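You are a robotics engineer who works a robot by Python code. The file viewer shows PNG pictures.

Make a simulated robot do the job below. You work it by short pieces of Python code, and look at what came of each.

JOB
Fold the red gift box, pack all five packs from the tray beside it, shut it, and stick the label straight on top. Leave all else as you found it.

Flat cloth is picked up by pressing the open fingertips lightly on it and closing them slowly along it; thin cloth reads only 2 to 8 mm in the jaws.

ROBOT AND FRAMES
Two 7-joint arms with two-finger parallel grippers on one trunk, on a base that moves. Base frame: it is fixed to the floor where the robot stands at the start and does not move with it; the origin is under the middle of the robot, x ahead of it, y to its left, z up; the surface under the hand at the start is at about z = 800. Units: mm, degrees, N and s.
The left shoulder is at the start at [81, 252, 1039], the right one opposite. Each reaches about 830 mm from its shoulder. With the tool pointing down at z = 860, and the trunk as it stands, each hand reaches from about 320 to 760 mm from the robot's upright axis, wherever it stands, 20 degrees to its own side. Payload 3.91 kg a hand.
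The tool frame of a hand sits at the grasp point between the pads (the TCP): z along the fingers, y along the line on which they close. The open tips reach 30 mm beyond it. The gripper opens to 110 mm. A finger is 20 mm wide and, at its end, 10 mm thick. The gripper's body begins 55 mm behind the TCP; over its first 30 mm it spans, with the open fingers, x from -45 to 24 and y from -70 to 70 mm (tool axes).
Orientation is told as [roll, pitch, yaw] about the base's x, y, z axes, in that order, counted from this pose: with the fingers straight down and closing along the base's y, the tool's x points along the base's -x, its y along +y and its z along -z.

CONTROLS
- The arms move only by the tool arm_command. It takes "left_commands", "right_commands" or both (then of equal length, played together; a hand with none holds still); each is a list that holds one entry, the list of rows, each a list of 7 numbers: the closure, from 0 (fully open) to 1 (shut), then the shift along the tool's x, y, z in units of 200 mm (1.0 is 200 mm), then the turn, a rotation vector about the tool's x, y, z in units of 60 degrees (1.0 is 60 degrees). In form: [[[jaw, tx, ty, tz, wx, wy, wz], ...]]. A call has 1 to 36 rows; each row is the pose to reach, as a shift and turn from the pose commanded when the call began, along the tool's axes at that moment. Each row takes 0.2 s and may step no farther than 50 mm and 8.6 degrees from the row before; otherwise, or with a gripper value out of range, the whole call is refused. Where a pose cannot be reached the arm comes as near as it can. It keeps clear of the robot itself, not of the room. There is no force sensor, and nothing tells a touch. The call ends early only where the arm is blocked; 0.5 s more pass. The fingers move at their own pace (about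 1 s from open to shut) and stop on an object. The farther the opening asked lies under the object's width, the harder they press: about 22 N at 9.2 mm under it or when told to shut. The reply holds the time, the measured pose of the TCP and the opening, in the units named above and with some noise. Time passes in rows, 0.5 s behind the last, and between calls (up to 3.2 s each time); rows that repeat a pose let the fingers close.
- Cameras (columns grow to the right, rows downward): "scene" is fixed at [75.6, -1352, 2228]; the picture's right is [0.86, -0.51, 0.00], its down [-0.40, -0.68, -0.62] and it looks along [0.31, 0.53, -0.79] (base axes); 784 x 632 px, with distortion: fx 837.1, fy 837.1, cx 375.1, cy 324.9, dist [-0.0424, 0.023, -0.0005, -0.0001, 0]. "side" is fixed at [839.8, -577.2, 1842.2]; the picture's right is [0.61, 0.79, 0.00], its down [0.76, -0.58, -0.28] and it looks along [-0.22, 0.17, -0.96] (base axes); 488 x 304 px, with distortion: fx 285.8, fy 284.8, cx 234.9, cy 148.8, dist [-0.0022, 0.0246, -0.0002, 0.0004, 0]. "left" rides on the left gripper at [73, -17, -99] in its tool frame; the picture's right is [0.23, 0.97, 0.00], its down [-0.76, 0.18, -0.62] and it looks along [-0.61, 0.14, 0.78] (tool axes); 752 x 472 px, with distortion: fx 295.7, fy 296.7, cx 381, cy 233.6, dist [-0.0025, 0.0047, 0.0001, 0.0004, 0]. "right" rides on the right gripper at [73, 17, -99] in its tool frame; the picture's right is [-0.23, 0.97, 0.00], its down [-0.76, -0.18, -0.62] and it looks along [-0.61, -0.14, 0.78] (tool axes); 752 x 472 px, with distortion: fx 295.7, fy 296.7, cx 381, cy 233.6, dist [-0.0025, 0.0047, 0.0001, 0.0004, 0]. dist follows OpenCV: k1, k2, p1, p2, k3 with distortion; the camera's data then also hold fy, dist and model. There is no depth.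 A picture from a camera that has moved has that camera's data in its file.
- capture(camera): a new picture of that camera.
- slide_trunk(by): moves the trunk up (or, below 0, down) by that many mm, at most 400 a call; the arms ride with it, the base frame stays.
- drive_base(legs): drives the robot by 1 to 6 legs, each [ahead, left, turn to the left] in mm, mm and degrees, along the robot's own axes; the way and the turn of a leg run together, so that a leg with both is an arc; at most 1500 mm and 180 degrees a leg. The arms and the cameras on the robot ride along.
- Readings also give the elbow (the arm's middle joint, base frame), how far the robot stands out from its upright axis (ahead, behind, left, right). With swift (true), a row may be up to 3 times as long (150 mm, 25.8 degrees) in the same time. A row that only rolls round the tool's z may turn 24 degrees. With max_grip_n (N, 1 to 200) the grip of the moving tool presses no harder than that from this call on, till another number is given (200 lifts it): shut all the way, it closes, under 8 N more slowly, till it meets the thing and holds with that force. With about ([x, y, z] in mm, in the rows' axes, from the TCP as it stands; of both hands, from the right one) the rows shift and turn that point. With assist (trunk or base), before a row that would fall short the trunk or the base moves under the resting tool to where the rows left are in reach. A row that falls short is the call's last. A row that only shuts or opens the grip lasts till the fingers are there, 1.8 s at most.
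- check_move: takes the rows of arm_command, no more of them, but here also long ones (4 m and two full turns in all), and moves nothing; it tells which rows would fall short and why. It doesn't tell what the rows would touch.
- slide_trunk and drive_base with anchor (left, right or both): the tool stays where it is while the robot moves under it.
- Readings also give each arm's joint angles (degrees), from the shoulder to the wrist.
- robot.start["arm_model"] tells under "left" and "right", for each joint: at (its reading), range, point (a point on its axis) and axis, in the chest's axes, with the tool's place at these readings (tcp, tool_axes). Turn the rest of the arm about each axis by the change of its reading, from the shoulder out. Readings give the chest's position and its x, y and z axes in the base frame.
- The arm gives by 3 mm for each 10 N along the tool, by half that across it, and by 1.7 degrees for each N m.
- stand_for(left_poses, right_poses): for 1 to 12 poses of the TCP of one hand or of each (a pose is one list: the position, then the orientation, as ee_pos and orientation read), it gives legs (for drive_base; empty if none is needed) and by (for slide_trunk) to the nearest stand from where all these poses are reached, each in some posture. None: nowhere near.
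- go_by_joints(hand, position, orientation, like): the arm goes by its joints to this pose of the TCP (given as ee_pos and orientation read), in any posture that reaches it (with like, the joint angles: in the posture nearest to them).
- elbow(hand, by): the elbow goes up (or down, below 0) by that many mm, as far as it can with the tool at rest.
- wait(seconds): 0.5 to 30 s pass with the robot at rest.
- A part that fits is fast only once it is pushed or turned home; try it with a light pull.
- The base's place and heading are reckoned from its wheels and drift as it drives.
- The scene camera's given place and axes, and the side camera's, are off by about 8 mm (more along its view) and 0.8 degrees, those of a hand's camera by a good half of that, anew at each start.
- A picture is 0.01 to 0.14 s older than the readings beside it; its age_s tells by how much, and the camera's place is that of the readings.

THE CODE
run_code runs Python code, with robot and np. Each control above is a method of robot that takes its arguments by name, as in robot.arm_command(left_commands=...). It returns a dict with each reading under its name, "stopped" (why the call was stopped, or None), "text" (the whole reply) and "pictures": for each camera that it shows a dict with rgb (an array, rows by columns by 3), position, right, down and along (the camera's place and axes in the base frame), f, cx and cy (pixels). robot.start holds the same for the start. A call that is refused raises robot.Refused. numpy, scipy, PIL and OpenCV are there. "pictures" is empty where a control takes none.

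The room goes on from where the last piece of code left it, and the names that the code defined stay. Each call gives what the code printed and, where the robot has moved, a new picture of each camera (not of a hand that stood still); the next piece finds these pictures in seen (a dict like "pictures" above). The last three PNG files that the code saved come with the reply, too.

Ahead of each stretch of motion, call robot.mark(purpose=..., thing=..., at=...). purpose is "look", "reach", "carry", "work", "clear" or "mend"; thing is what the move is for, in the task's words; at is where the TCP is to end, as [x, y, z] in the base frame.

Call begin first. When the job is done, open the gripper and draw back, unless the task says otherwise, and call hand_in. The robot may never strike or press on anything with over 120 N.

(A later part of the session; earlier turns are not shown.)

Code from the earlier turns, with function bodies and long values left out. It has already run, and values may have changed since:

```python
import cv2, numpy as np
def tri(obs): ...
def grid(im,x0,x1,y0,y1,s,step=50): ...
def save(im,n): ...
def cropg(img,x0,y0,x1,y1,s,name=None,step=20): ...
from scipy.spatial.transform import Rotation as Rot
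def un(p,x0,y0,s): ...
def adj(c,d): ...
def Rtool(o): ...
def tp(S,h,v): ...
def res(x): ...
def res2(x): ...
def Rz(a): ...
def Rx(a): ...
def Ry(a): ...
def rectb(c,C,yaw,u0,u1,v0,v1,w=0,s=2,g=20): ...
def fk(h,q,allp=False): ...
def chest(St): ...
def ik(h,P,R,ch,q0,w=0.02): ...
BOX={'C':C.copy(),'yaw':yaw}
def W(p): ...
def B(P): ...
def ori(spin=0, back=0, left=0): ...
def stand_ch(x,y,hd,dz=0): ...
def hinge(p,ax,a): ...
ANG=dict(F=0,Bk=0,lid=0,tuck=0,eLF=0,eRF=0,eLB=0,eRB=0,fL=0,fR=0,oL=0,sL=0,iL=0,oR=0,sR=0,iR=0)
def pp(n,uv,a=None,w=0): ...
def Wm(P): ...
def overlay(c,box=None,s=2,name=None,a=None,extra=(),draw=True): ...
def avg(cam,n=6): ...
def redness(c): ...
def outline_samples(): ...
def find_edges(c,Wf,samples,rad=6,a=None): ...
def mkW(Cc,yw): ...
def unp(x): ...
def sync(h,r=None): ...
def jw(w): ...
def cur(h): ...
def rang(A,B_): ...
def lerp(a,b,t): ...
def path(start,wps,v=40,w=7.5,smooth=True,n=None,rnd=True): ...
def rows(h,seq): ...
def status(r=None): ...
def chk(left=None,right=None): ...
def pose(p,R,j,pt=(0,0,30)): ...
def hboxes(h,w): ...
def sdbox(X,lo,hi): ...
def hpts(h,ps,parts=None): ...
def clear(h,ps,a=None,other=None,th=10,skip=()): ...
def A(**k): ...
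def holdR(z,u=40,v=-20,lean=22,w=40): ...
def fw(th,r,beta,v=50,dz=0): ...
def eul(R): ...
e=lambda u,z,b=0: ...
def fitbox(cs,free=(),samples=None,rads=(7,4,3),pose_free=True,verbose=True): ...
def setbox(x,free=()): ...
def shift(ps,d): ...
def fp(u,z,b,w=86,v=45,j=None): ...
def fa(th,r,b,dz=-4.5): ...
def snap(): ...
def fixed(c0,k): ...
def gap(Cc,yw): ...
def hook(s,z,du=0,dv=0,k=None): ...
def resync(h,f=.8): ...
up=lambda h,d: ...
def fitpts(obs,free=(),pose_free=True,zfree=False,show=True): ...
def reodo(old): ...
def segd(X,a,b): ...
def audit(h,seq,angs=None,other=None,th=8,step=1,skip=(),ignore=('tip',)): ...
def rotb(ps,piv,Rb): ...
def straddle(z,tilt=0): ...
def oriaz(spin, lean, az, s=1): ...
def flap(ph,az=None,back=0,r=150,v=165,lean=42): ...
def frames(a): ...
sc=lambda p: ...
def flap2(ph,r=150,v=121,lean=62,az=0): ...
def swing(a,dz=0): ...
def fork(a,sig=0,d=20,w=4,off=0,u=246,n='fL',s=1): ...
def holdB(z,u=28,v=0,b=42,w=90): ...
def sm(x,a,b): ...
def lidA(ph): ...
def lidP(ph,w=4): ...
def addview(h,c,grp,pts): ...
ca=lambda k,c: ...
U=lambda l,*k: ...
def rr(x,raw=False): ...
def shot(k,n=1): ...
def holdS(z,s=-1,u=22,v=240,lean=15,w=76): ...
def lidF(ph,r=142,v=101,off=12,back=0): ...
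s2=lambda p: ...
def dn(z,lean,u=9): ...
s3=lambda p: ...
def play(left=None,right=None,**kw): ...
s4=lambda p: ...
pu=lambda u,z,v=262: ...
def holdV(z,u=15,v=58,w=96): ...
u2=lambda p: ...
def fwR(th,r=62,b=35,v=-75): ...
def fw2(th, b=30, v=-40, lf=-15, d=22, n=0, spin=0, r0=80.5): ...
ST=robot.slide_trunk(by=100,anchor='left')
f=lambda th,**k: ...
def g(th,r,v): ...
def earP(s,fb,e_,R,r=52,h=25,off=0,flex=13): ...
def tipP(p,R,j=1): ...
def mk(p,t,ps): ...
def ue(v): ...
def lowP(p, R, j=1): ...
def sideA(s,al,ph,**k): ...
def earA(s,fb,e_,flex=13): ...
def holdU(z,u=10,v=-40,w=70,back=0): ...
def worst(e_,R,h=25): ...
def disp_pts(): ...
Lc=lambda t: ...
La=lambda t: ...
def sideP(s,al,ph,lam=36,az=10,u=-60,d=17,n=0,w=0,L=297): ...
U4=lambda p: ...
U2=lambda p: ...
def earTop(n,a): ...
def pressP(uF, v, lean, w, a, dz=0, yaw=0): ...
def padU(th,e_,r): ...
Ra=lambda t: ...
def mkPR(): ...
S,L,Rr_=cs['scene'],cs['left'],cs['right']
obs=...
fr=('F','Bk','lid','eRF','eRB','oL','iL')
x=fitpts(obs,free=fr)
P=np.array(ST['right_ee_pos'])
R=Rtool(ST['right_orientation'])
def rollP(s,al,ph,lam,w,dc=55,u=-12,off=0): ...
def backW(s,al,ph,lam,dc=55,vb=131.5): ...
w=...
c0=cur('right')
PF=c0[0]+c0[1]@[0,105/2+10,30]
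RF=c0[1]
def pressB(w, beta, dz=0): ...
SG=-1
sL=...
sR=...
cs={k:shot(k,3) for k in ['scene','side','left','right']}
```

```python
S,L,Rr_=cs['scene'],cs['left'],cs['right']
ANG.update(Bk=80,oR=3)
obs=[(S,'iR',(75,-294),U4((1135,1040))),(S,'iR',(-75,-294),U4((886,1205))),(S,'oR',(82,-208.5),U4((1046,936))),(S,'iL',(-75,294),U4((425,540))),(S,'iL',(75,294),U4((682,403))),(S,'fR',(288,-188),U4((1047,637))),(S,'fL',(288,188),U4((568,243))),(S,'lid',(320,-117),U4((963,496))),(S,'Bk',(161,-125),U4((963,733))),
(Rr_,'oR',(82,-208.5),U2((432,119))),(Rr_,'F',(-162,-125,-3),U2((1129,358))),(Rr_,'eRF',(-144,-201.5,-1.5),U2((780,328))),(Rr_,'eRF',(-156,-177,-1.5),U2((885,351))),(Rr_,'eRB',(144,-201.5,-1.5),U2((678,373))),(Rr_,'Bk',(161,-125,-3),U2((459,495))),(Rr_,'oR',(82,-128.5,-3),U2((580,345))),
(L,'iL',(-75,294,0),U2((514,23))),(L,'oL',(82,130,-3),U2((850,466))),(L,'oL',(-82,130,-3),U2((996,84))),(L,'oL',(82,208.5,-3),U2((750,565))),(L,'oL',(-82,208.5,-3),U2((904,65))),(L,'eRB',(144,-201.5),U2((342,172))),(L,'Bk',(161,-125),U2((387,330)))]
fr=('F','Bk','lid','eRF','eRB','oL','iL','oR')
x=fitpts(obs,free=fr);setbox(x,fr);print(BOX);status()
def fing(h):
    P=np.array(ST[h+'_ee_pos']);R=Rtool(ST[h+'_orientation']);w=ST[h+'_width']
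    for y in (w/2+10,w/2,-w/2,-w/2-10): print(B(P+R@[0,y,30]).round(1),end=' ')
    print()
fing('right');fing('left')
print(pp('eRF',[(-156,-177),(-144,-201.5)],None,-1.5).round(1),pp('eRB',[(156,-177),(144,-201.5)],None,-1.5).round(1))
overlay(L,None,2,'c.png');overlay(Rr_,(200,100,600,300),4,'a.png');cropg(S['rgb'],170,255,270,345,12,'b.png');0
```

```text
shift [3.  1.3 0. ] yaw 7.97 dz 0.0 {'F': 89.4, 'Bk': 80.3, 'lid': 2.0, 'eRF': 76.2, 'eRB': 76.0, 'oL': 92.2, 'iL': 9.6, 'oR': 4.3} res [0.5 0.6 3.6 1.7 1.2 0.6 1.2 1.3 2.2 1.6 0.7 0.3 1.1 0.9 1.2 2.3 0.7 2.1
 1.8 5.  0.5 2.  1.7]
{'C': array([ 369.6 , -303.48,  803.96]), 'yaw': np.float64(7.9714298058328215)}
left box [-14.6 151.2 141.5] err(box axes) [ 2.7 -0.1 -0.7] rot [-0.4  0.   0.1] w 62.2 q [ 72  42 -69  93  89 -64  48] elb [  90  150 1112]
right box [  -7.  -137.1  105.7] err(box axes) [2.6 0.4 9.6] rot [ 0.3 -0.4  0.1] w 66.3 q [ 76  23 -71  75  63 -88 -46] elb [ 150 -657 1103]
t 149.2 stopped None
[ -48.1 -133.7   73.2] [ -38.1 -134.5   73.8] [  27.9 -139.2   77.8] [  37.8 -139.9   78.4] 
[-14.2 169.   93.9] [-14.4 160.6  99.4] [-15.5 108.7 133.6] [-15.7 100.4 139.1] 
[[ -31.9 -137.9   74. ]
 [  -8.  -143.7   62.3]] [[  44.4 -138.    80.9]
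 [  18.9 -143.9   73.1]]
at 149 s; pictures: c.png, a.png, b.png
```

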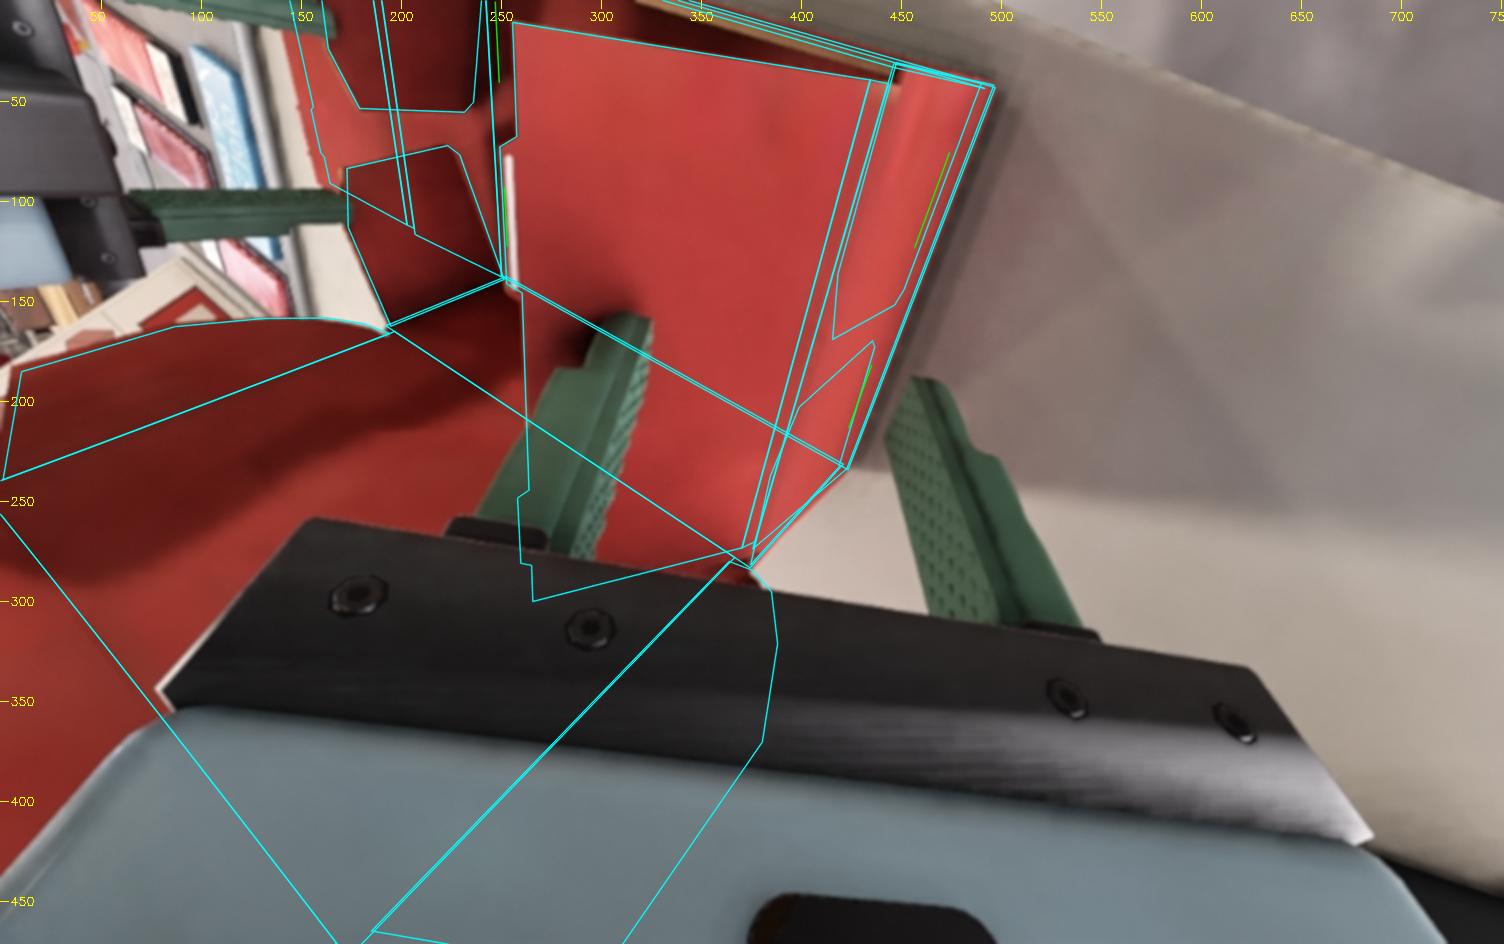

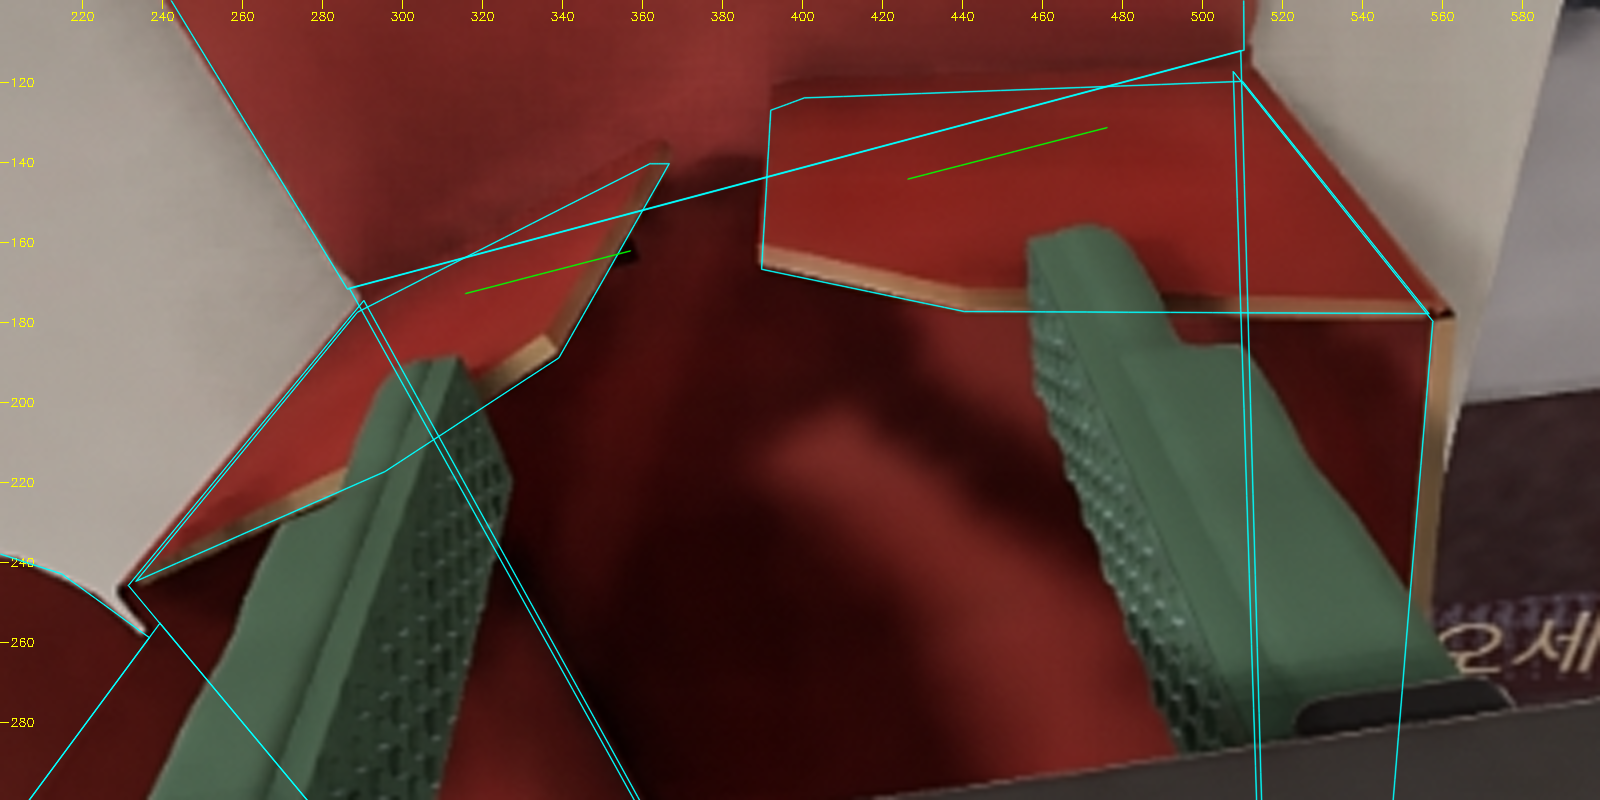

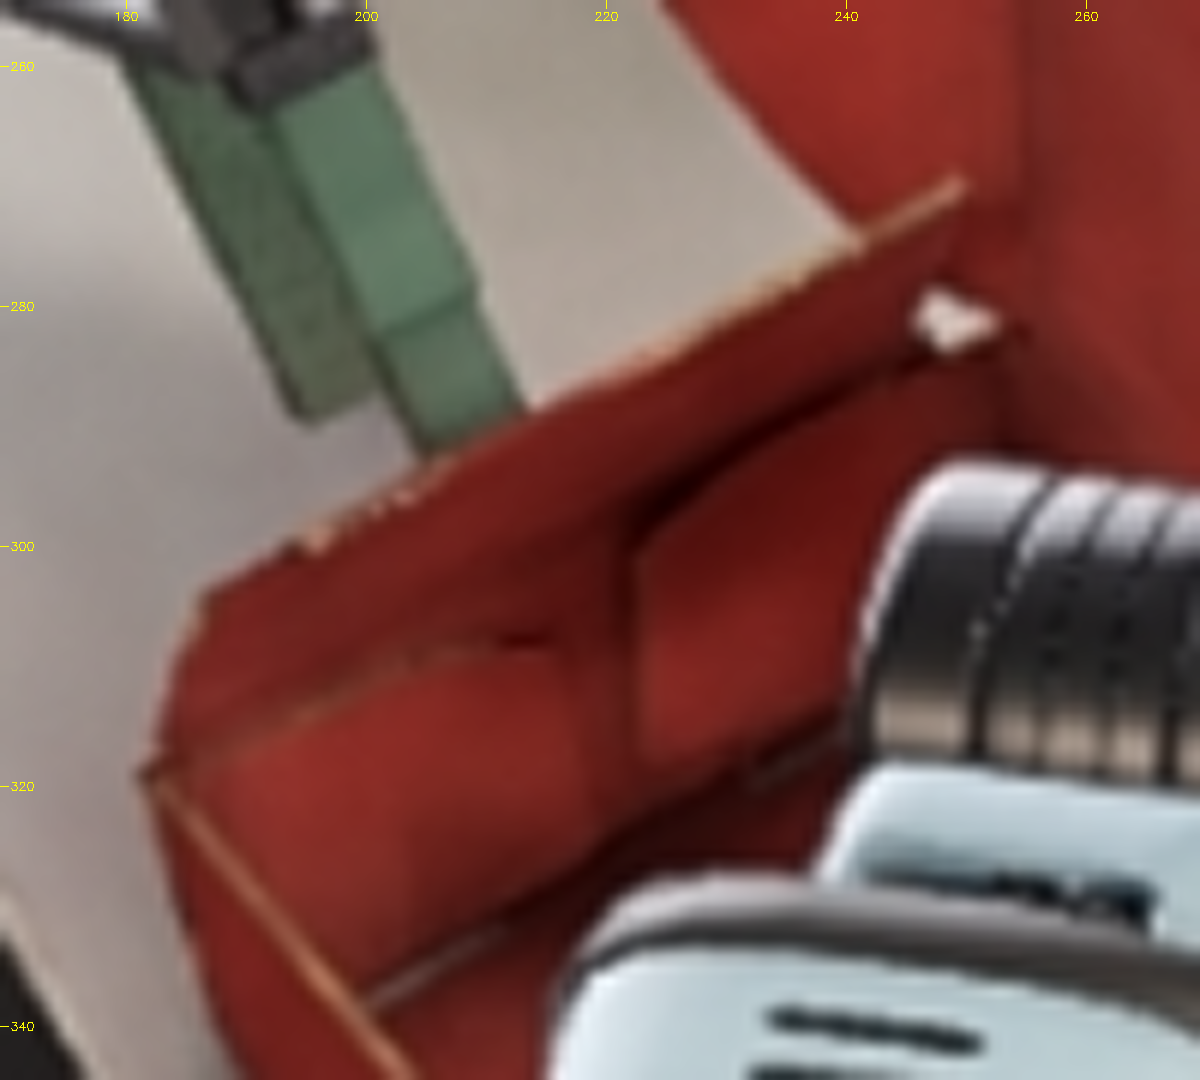

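```python
ANG.update(sL=12,iL=12)
sR=[pressB(62,2.2,1),pressB(57,1.0,2),pressB(54,.3,2.5)]
sL=[rollP(1,90,29,33,62,55,-19),rollP(1,90,35,33,62,55,-19),rollP(1,90,44,33,63,55,-19),rollP(1,90,55,32,65,55,-19),rollP(1,90,66,30,68,55,-19),rollP(1,90,77,25,67,55,-19),rollP(1,90,87,20,64,55,-19)]
mk('work','left inner wall of the box',sL[-1]);play(sL,sR)
cs={k:shot(k,3) for k in ['scene','side','left','right']}
ANG.update(sideA(1,90,87,Bk=88,eLB=90,eLF=90));fing('right');fing('left')
overlay(cs['scene'],(150,190,380,490),5,'b.png');overlay(cs['left'],None,2,'c.png');overlay(cs['right'],None,2,'a.png');0
```

```text
["left joints allow a turn about the tool's z of: [230.0, -110.0]", "right joints allow a turn about the tool's z of: [260.0, -130.0]"]
left box [-16.  113.2 106.4] err(box axes) [ 3.  -0.8  0.7] rot [-0.6 -0.2  0.1] w 63.9 q [ 77  32 -78  88  78 -69  59] elb [ 124  102 1110]
right box [ -13.3 -137.5  103.3] err(box axes) [ 1.8 -0.4  6.9] rot [ 0.1  0.1 -0.1] w 53.3 q [ 76  22 -71  74  64 -90 -46] elb [ 146 -652 1107]
t 151.1 stopped None
[ -49.7 -134.5   73.2] [ -39.7 -135.3   73.2] [  13.4 -139.2   73.4] [  23.4 -140.    73.5] 
[-15.9 141.9  63.6] [-15.9 132.5  67.1] [-15.8  72.7  89.6] [-15.8  63.4  93.1]
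at 151 s; pictures: scene, right, left, side, b.png, c.png, a.png
```

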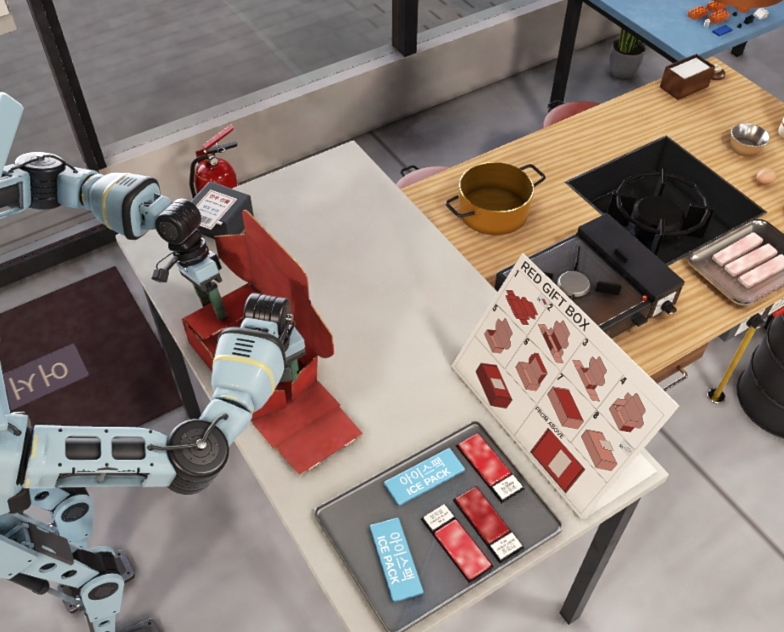

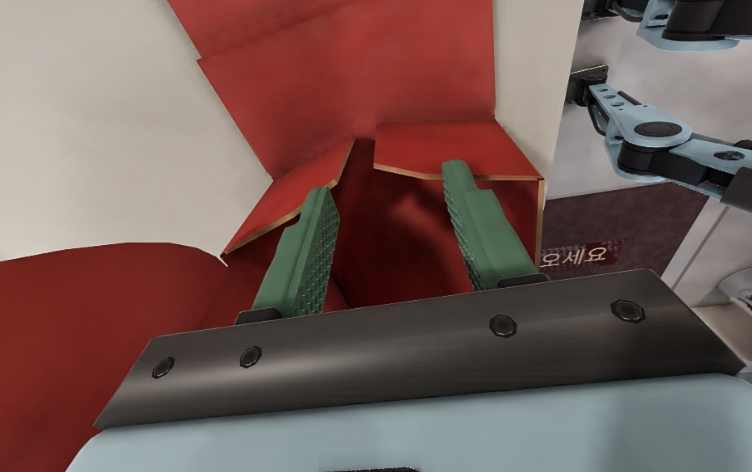

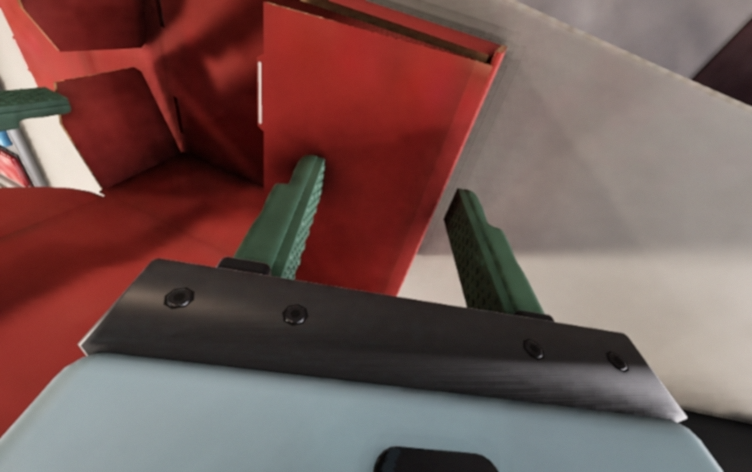

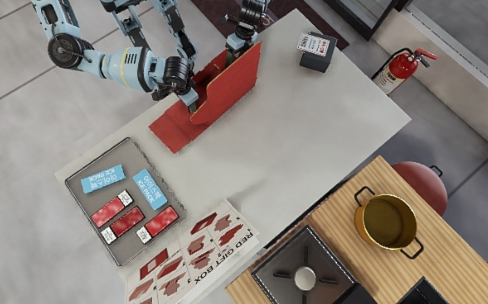

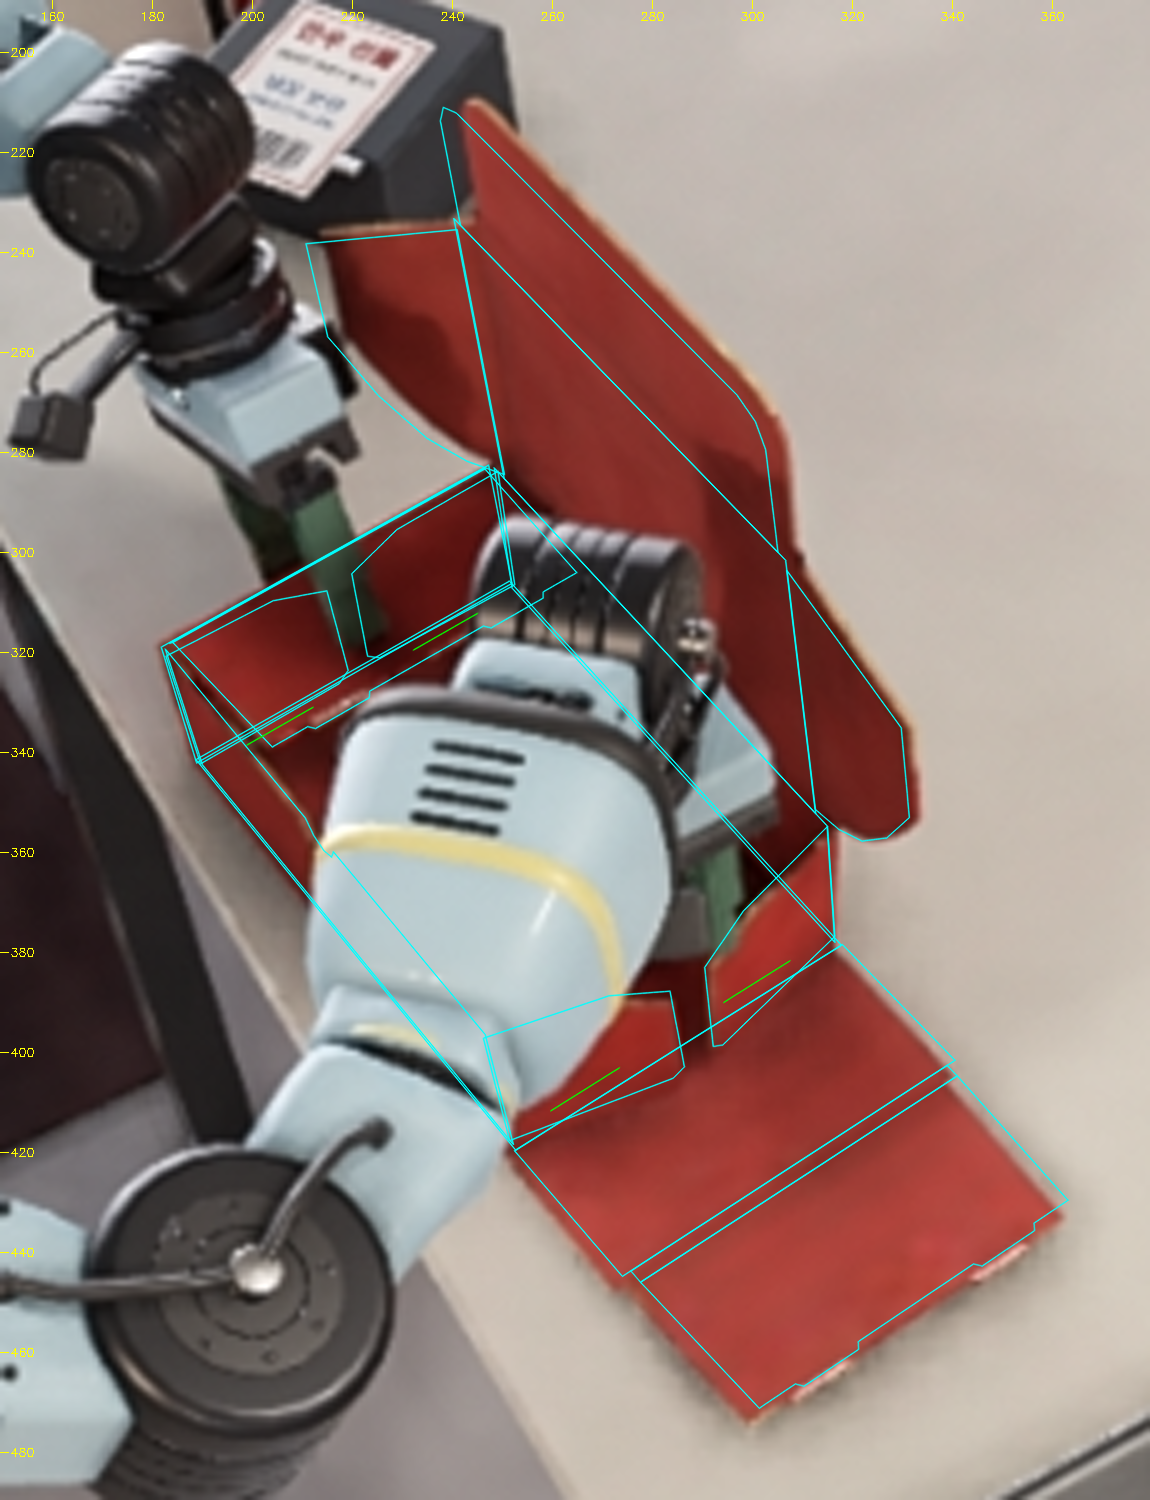

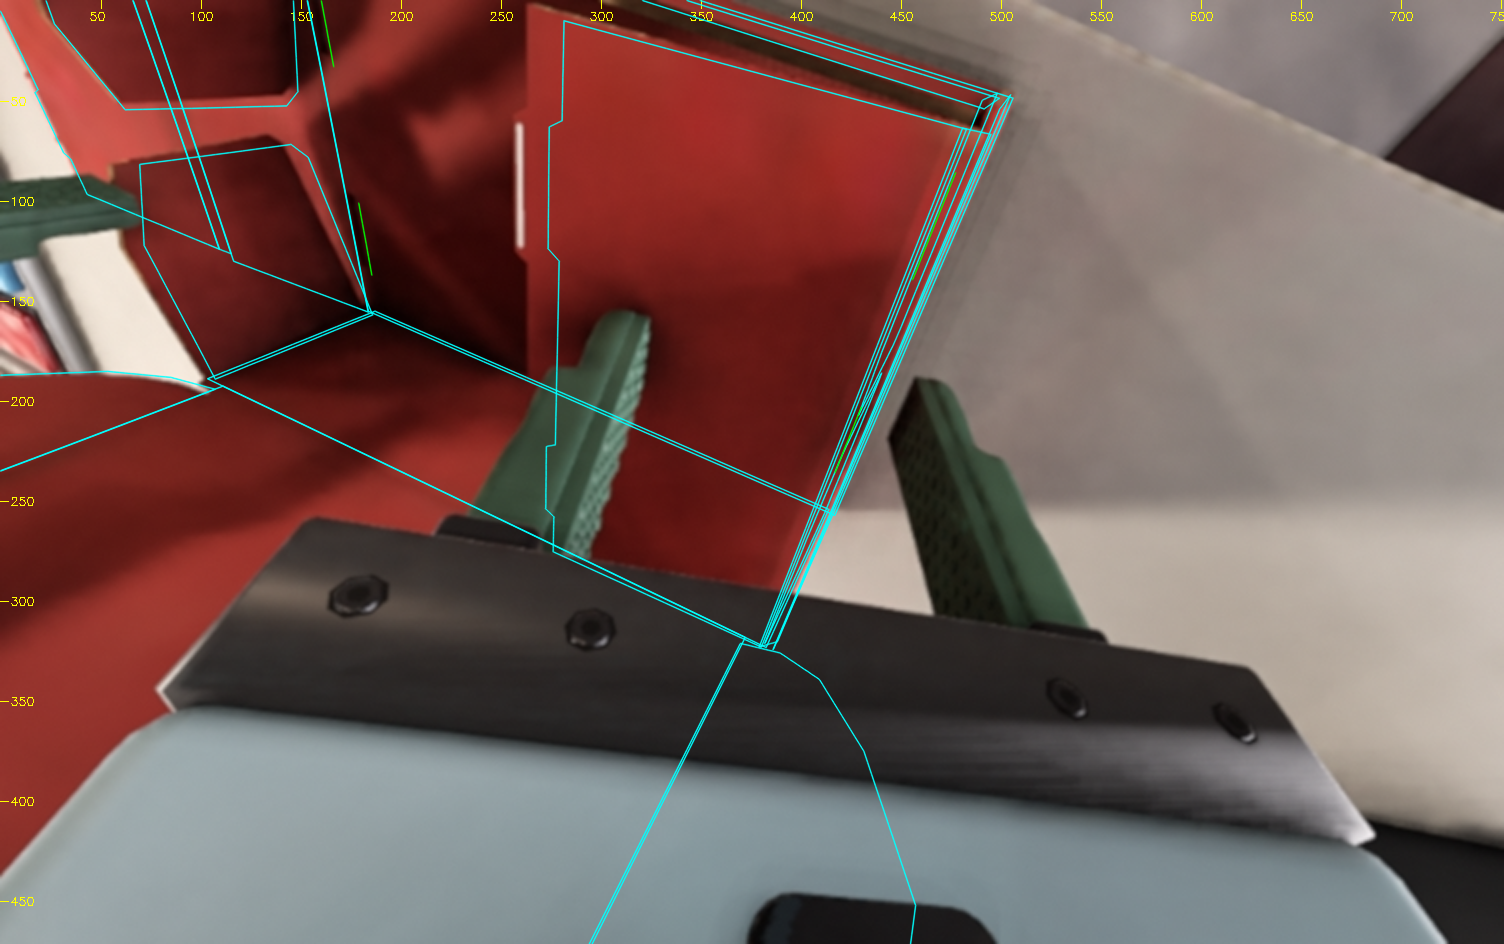

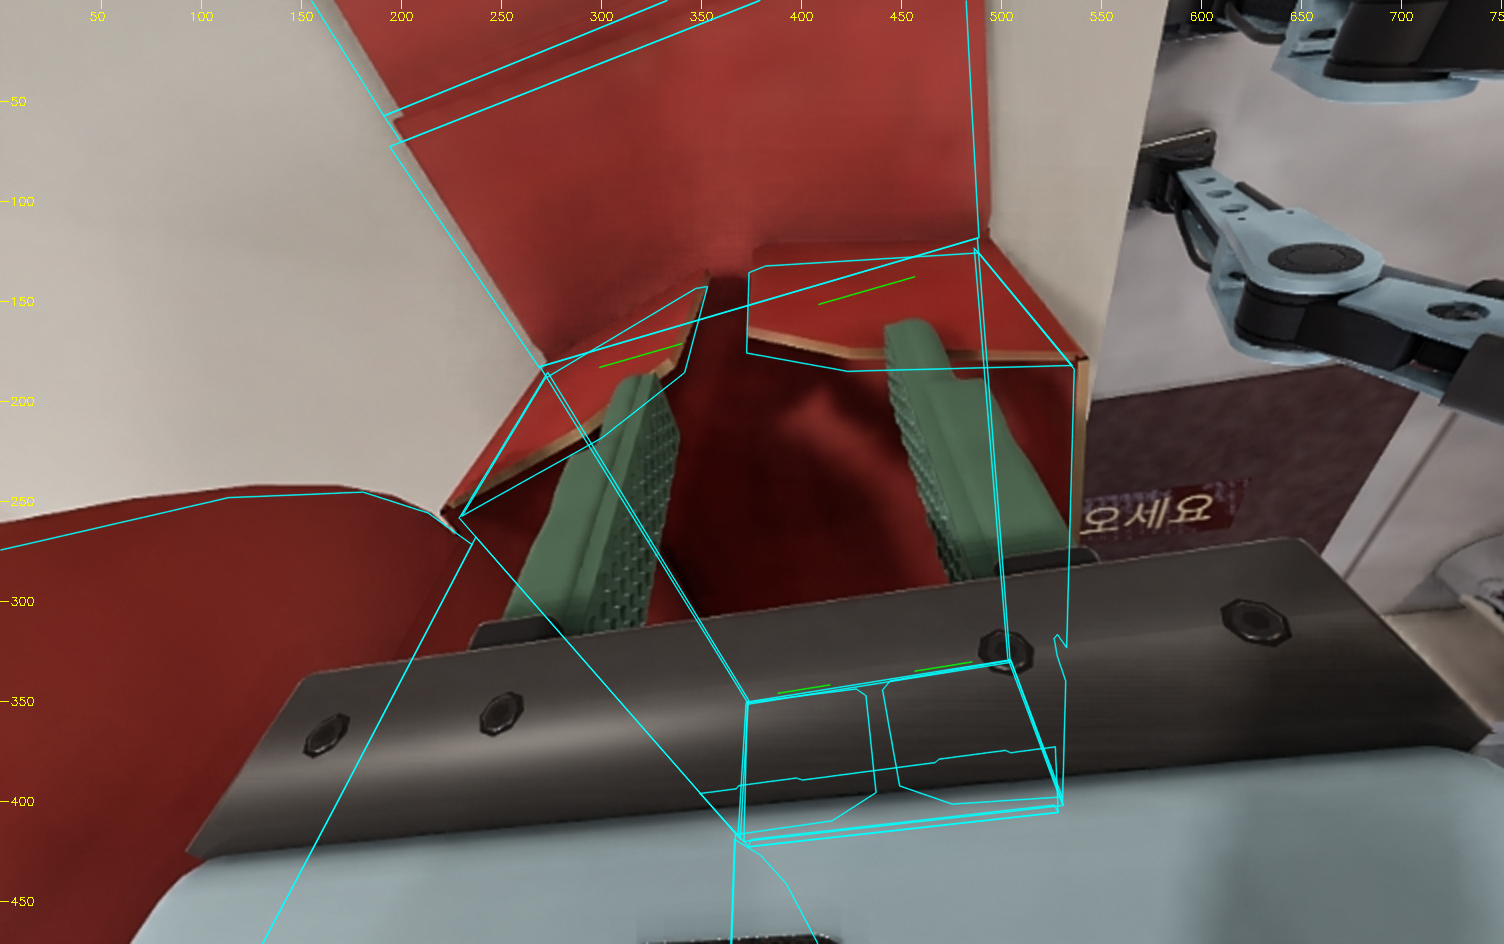

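```python
S,L,Rr_=cs['scene'],cs['left'],cs['right']
im=np.clip((L['rgb']/255.)**.7*255,0,255).astype(np.uint8)
cropg(im,380,0,560,130,8,'a.png');cropg(im,230,0,410,150,8,'b.png');cropg(np.clip((S['rgb']/255.)**.7*255,0,255).astype(np.uint8),175,265,275,350,12,'c.png');0
```

```text
at 151 s; pictures: a.png, b.png, c.png
```

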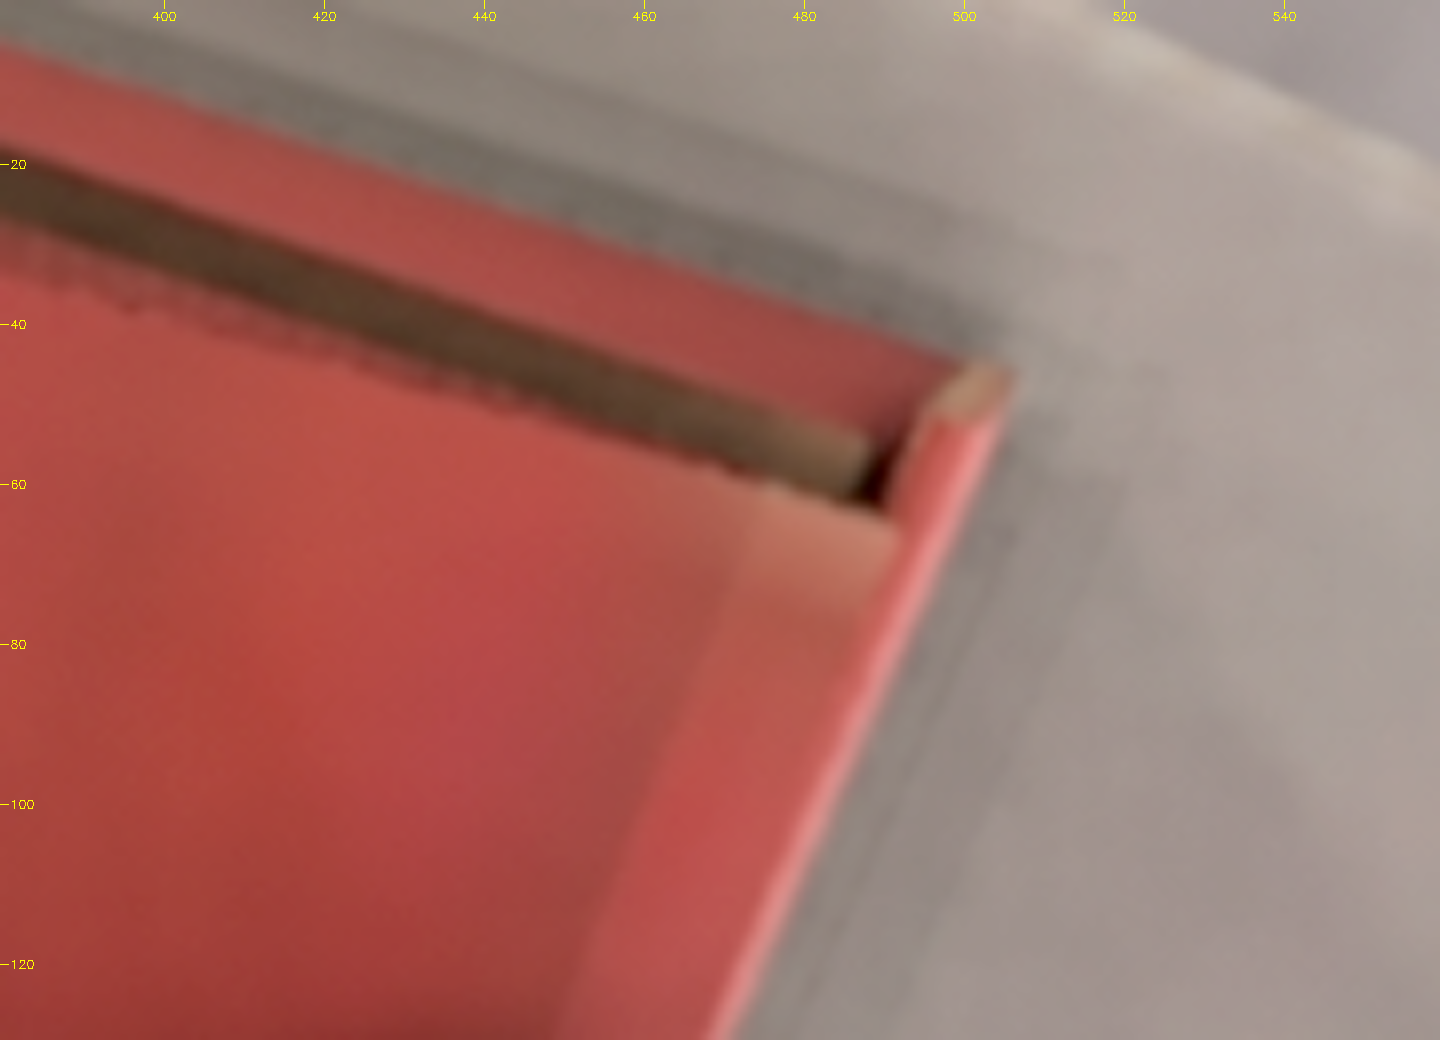

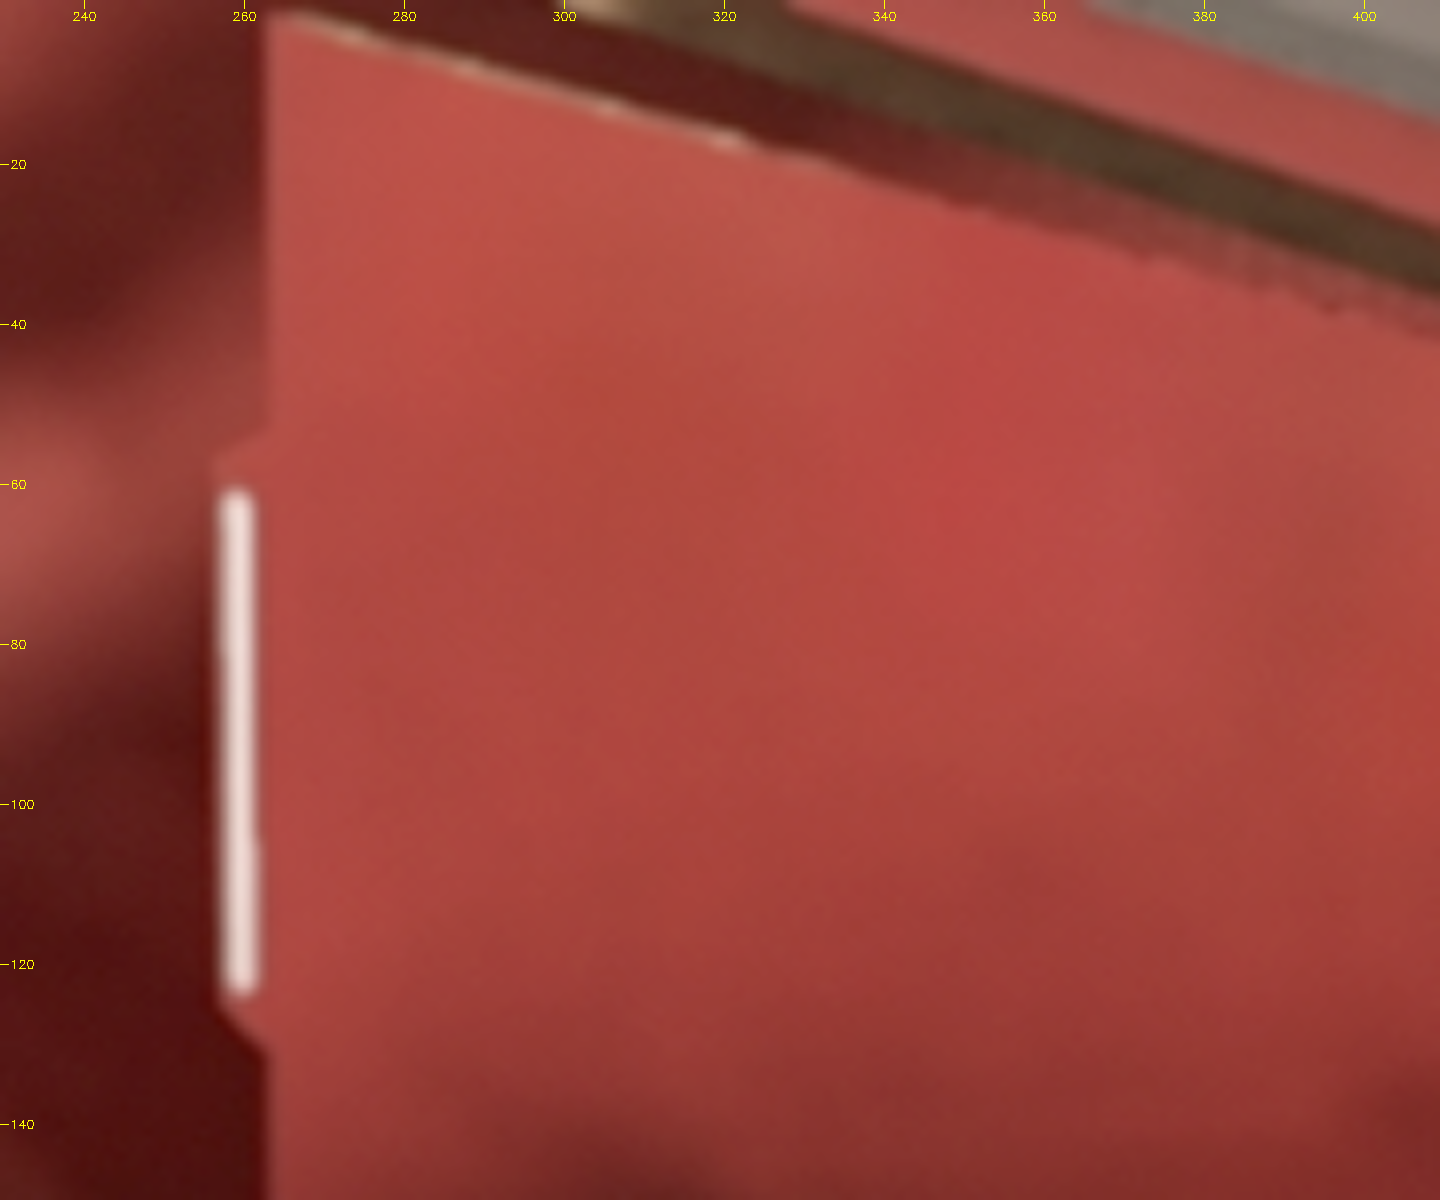

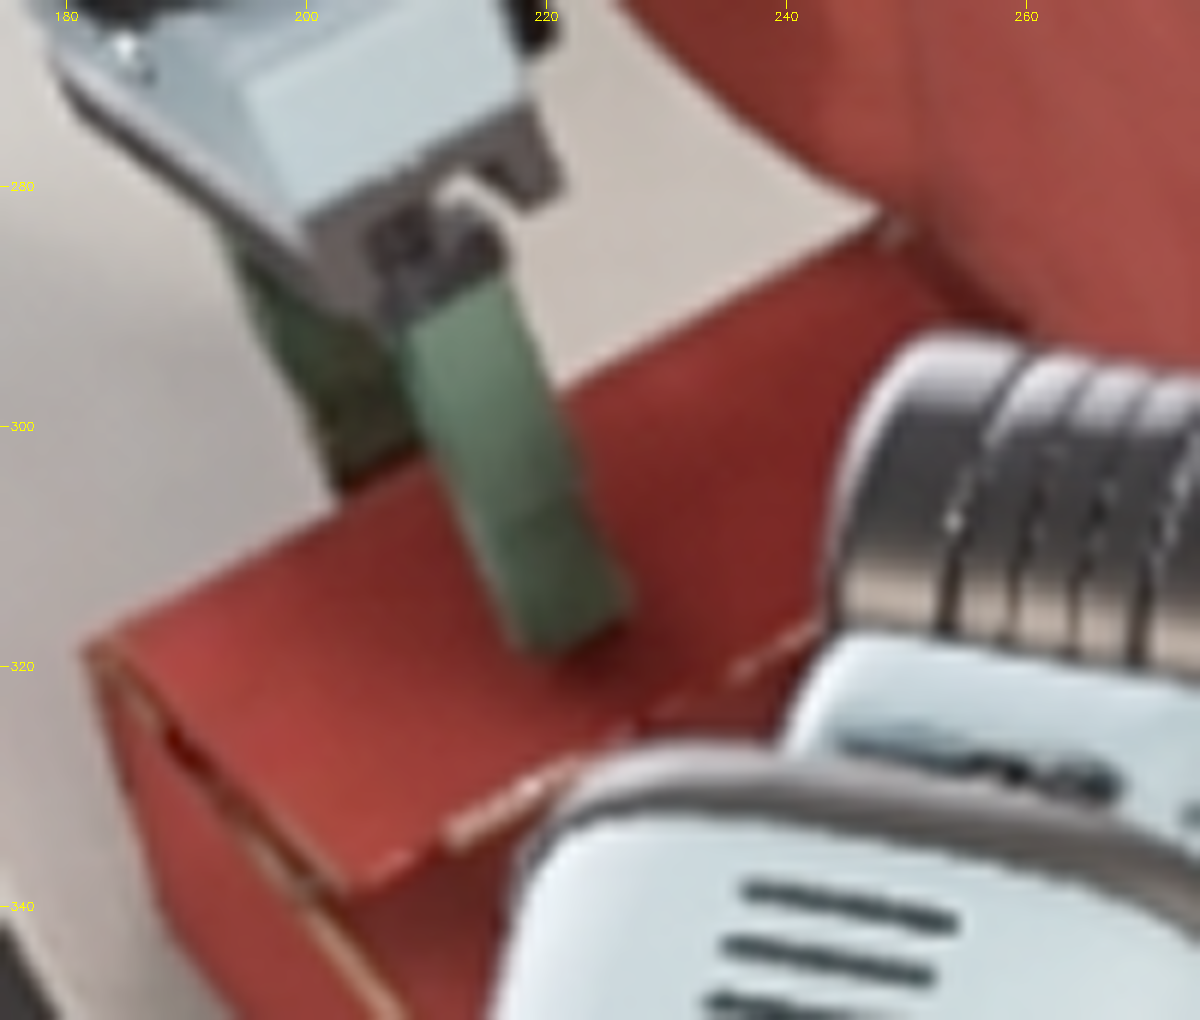

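```python
ANG.update(sL=70,iL=12,Bk=85,oR=2)
U5=lambda p:un(p,150,190,5)
obs=[(L,'oL',(-82,208.5,-3),np.array([505.1,51.4])),(L,'iL',(-75,294,-3),np.array([262.6,2.3])),(L,'iL',(-58,294,-3),np.array([262.6,53])),(L,'iL',(-28,294,-3),np.array([262.6,130.5])),(L,'iL',(-78,215.5,-3),np.array([474.6,60.])),(L,'F',(-162,125,-3),np.array([487.8,53.5])),
(L,'base',(60,-121.5),U2((364,281))),(L,'Bk',(161,-125),U2((207,388))),(L,'eRB',(144,-201.5),U2((108,165))),(L,'oL',(-82,130,-3),np.array([506.5,46.])),
(Rr_,'oR',(82,-208.5),U2((394,121))),(Rr_,'F',(-162,-125,-3),U2((1088,357))),(Rr_,'eRF',(-144,-201.5,-1.5),U2((749,332))),(Rr_,'eRB',(144,-201.5,-1.5),U2((672,364))),(Rr_,'Bk',(161,-125,-3),U2((440,512))),(Rr_,'oR',(82,-128.5,-3),U2((546,360))),(Rr_,'oR',(-82,-128.5,-3),U2((990,236))),
(S,'iR',(75,-294),U5((1064,1216))),(S,'iR',(-75,-294),U5((750,1425))),(S,'fL',(288,188),U5((320,232))),(S,'lid',(320,-117),U5((802,556))),(S,'iL',(-75,294,-3),un((345,890),175,265,12)),(S,'oL',(-82,208.5,-3),un((82,650),175,265,12))]
fr=('F','Bk','lid','eRF','eRB','oL','sL','iL','oR')
x=fitpts(obs,free=fr);setbox(x,fr);print(BOX);fing('right');fing('left')
print(pp('eRF',[(-156,-177),(-144,-201.5)],None,-1.5).round(1),pp('eRB',[(156,-177),(144,-201.5)],None,-1.5).round(1),pp('eLB',[(156,177)],None,-1.5).round(1))
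print('outer top',pp('oL',[(-16,208.5)],None,-3).round(1),'i crease',pp('iL',[(-16,215.5),(-16,294)],None,-3).round(1))
overlay(L,None,2,'c.png');0
```

```text
shift [-2.1 -2.2  0. ] yaw 7.33 dz 0.0 {'F': 92.0, 'Bk': 84.3, 'lid': 4.3, 'eRF': 76.1, 'eRB': 74.7, 'oL': 90.3, 'sL': 69.7, 'iL': 11.5, 'oR': 3.0} res [1.3 1.  1.  1.3 0.7 0.6 5.  3.4 2.7 1.3 2.5 1.3 0.7 1.1 0.4 2.4 3.3 0.9
 0.6 2.5 0.7 1.7 0.3]
{'C': array([ 367.8 , -305.95,  803.96]), 'yaw': np.float64(7.326346905673349)}
[ -46.1 -132.9   73.2] [ -36.1 -133.5   73.2] [  17.1 -136.9   73.4] [  27.  -137.5   73.5] 
[-15.4 143.9  63.6] [-15.3 134.6  67.1] [-14.5  74.8  89.6] [-14.4  65.4  93.1] 
[[ -28.6 -138.    71.7]
 [  -5.2 -143.9   58.9]] [[  39.1 -139.2   78.1]
 [  14.4 -145.7   68.5]] [[ 37.2 125.5  78.3]]
outer top [[-16.  130.1  79. ]] i crease [[-16.  121.8  83.4]
 [-16.   44.1  94.9]]
at 151 s; pictures: c.png
```

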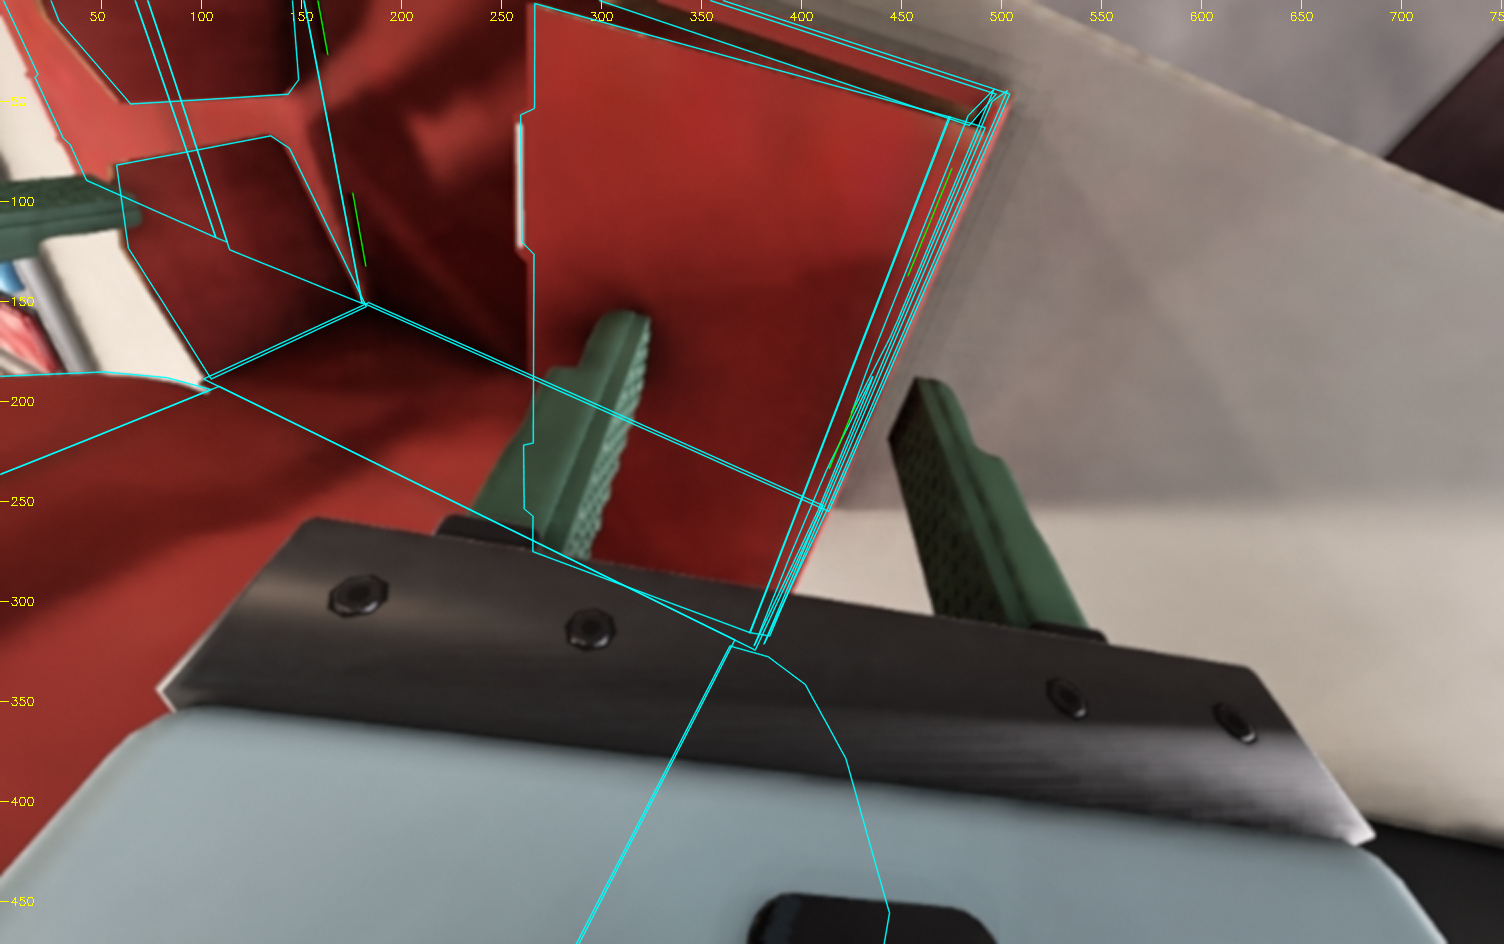

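```python
def sideA(s,al,ph,**k):
    n='L' if s>0 else 'R';sv=min(ph/2 if ph<20 else ph-10-(ph-20)*.03,93)
    return A(**{'o'+n:al,'s'+n:sv,'i'+n:ph-sv},**k)
def pinchP(s,w,z,u=-19,vc=125): return pose([u,s*vc,z],ori(0,0,0),jw(w))
resync('left',.6)
sL=[]
for ph,lam,vb in [(90,17,133),(102,13,132),(115,9,131.3),(128,5,131),(141,2,130.8),(153,0,130.6),(163,0,130.5),(171,0,130.4)]:
    w=backW(1,90,ph,lam,55,vb);p=rollP(1,90,ph,lam,w,55,-19);sL.append((p[0],p[1],jw(w-1)))
    print(ph,round(w,1),B(p[0]+p[1]@[0,-w/2,30]).round(1),clear('left',p,sideA(1,90,ph,Bk=88),cur('right'),8,skip=('iL','oL','sL','eLF','eLB')))
sL+=[pinchP(1,11,22,vc=124),pinchP(1,7.5,20,vc=124.8),pinchP(1,7.5,17,vc=124.8)]
sR=[pressB(51,-1.2,3),pressB(48,-2.6,3.5)]
mk('work','left inner wall of the box',sL[-1]);play(sL,sR)
cs={k:shot(k,3) for k in ['scene','side','left','right']}
ANG.update(oL=90,sL=90,iL=90,Bk=87,F=90.5);fing('right');fing('left')
overlay(cs['scene'],(150,190,380,490),5,'b.png');overlay(cs['left'],None,2,'c.png');overlay(cs['right'],None,2,'a.png');0
```

```text
90 64.4 [-19.   71.4  82.3] {'zmin': 60.5}
102 61.8 [-19.   71.8  70.2] {'zmin': 54.1}
115 57.3 [-19.   74.7  58.6] {'zmin': 48.1}
128 51.1 [-19.   80.1  48.2] {'zmin': 42.9}
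141 43.2 [-19.   87.7  39.1] {'zmin': 37.3}
153 34.3 [-19.   96.3  32.3] {'zmin': 32.3}
163 25.9 [-19.  104.6  27.8] {'zmin': 27.8}
171 18.7 [-19.  111.7  25.3] {'wrist:fL': 7.0, 'zmin': 25.3}
["left joints allow a turn about the tool's z of: [240.0, -110.0]", "right joints allow a turn about the tool's z of: [260.0, -120.0]"]
left box [-18.3 118.2  58.6] err(box axes) [ 0.7 -6.6 11.6] rot [-1.5 -0.5 -0.3] w 22.1 q [ 79  23 -86  79  70 -79  64] elb [ 148   51 1111]
right box [ -13.4 -134.4  101.8] err(box axes) [-0.4  0.5  6.1] rot [ 0.4 -0.2 -0.2] w 47.6 q [ 76  21 -71  71  66 -92 -48] elb [ 152 -643 1107]
t 153.5 stopped None
[ -48.3 -131.8   73.3] [ -38.3 -132.4   72.9] [   9.1 -135.5   70.9] [  19.1 -136.1   70.5] 
[-17.9 138.5  28.1] [-18.  128.5  28.4] [-18.1 106.4  28.9] [-18.1  96.4  29.2]
at 154 s; pictures: scene, right, left, side, b.png, c.png, a.png
```

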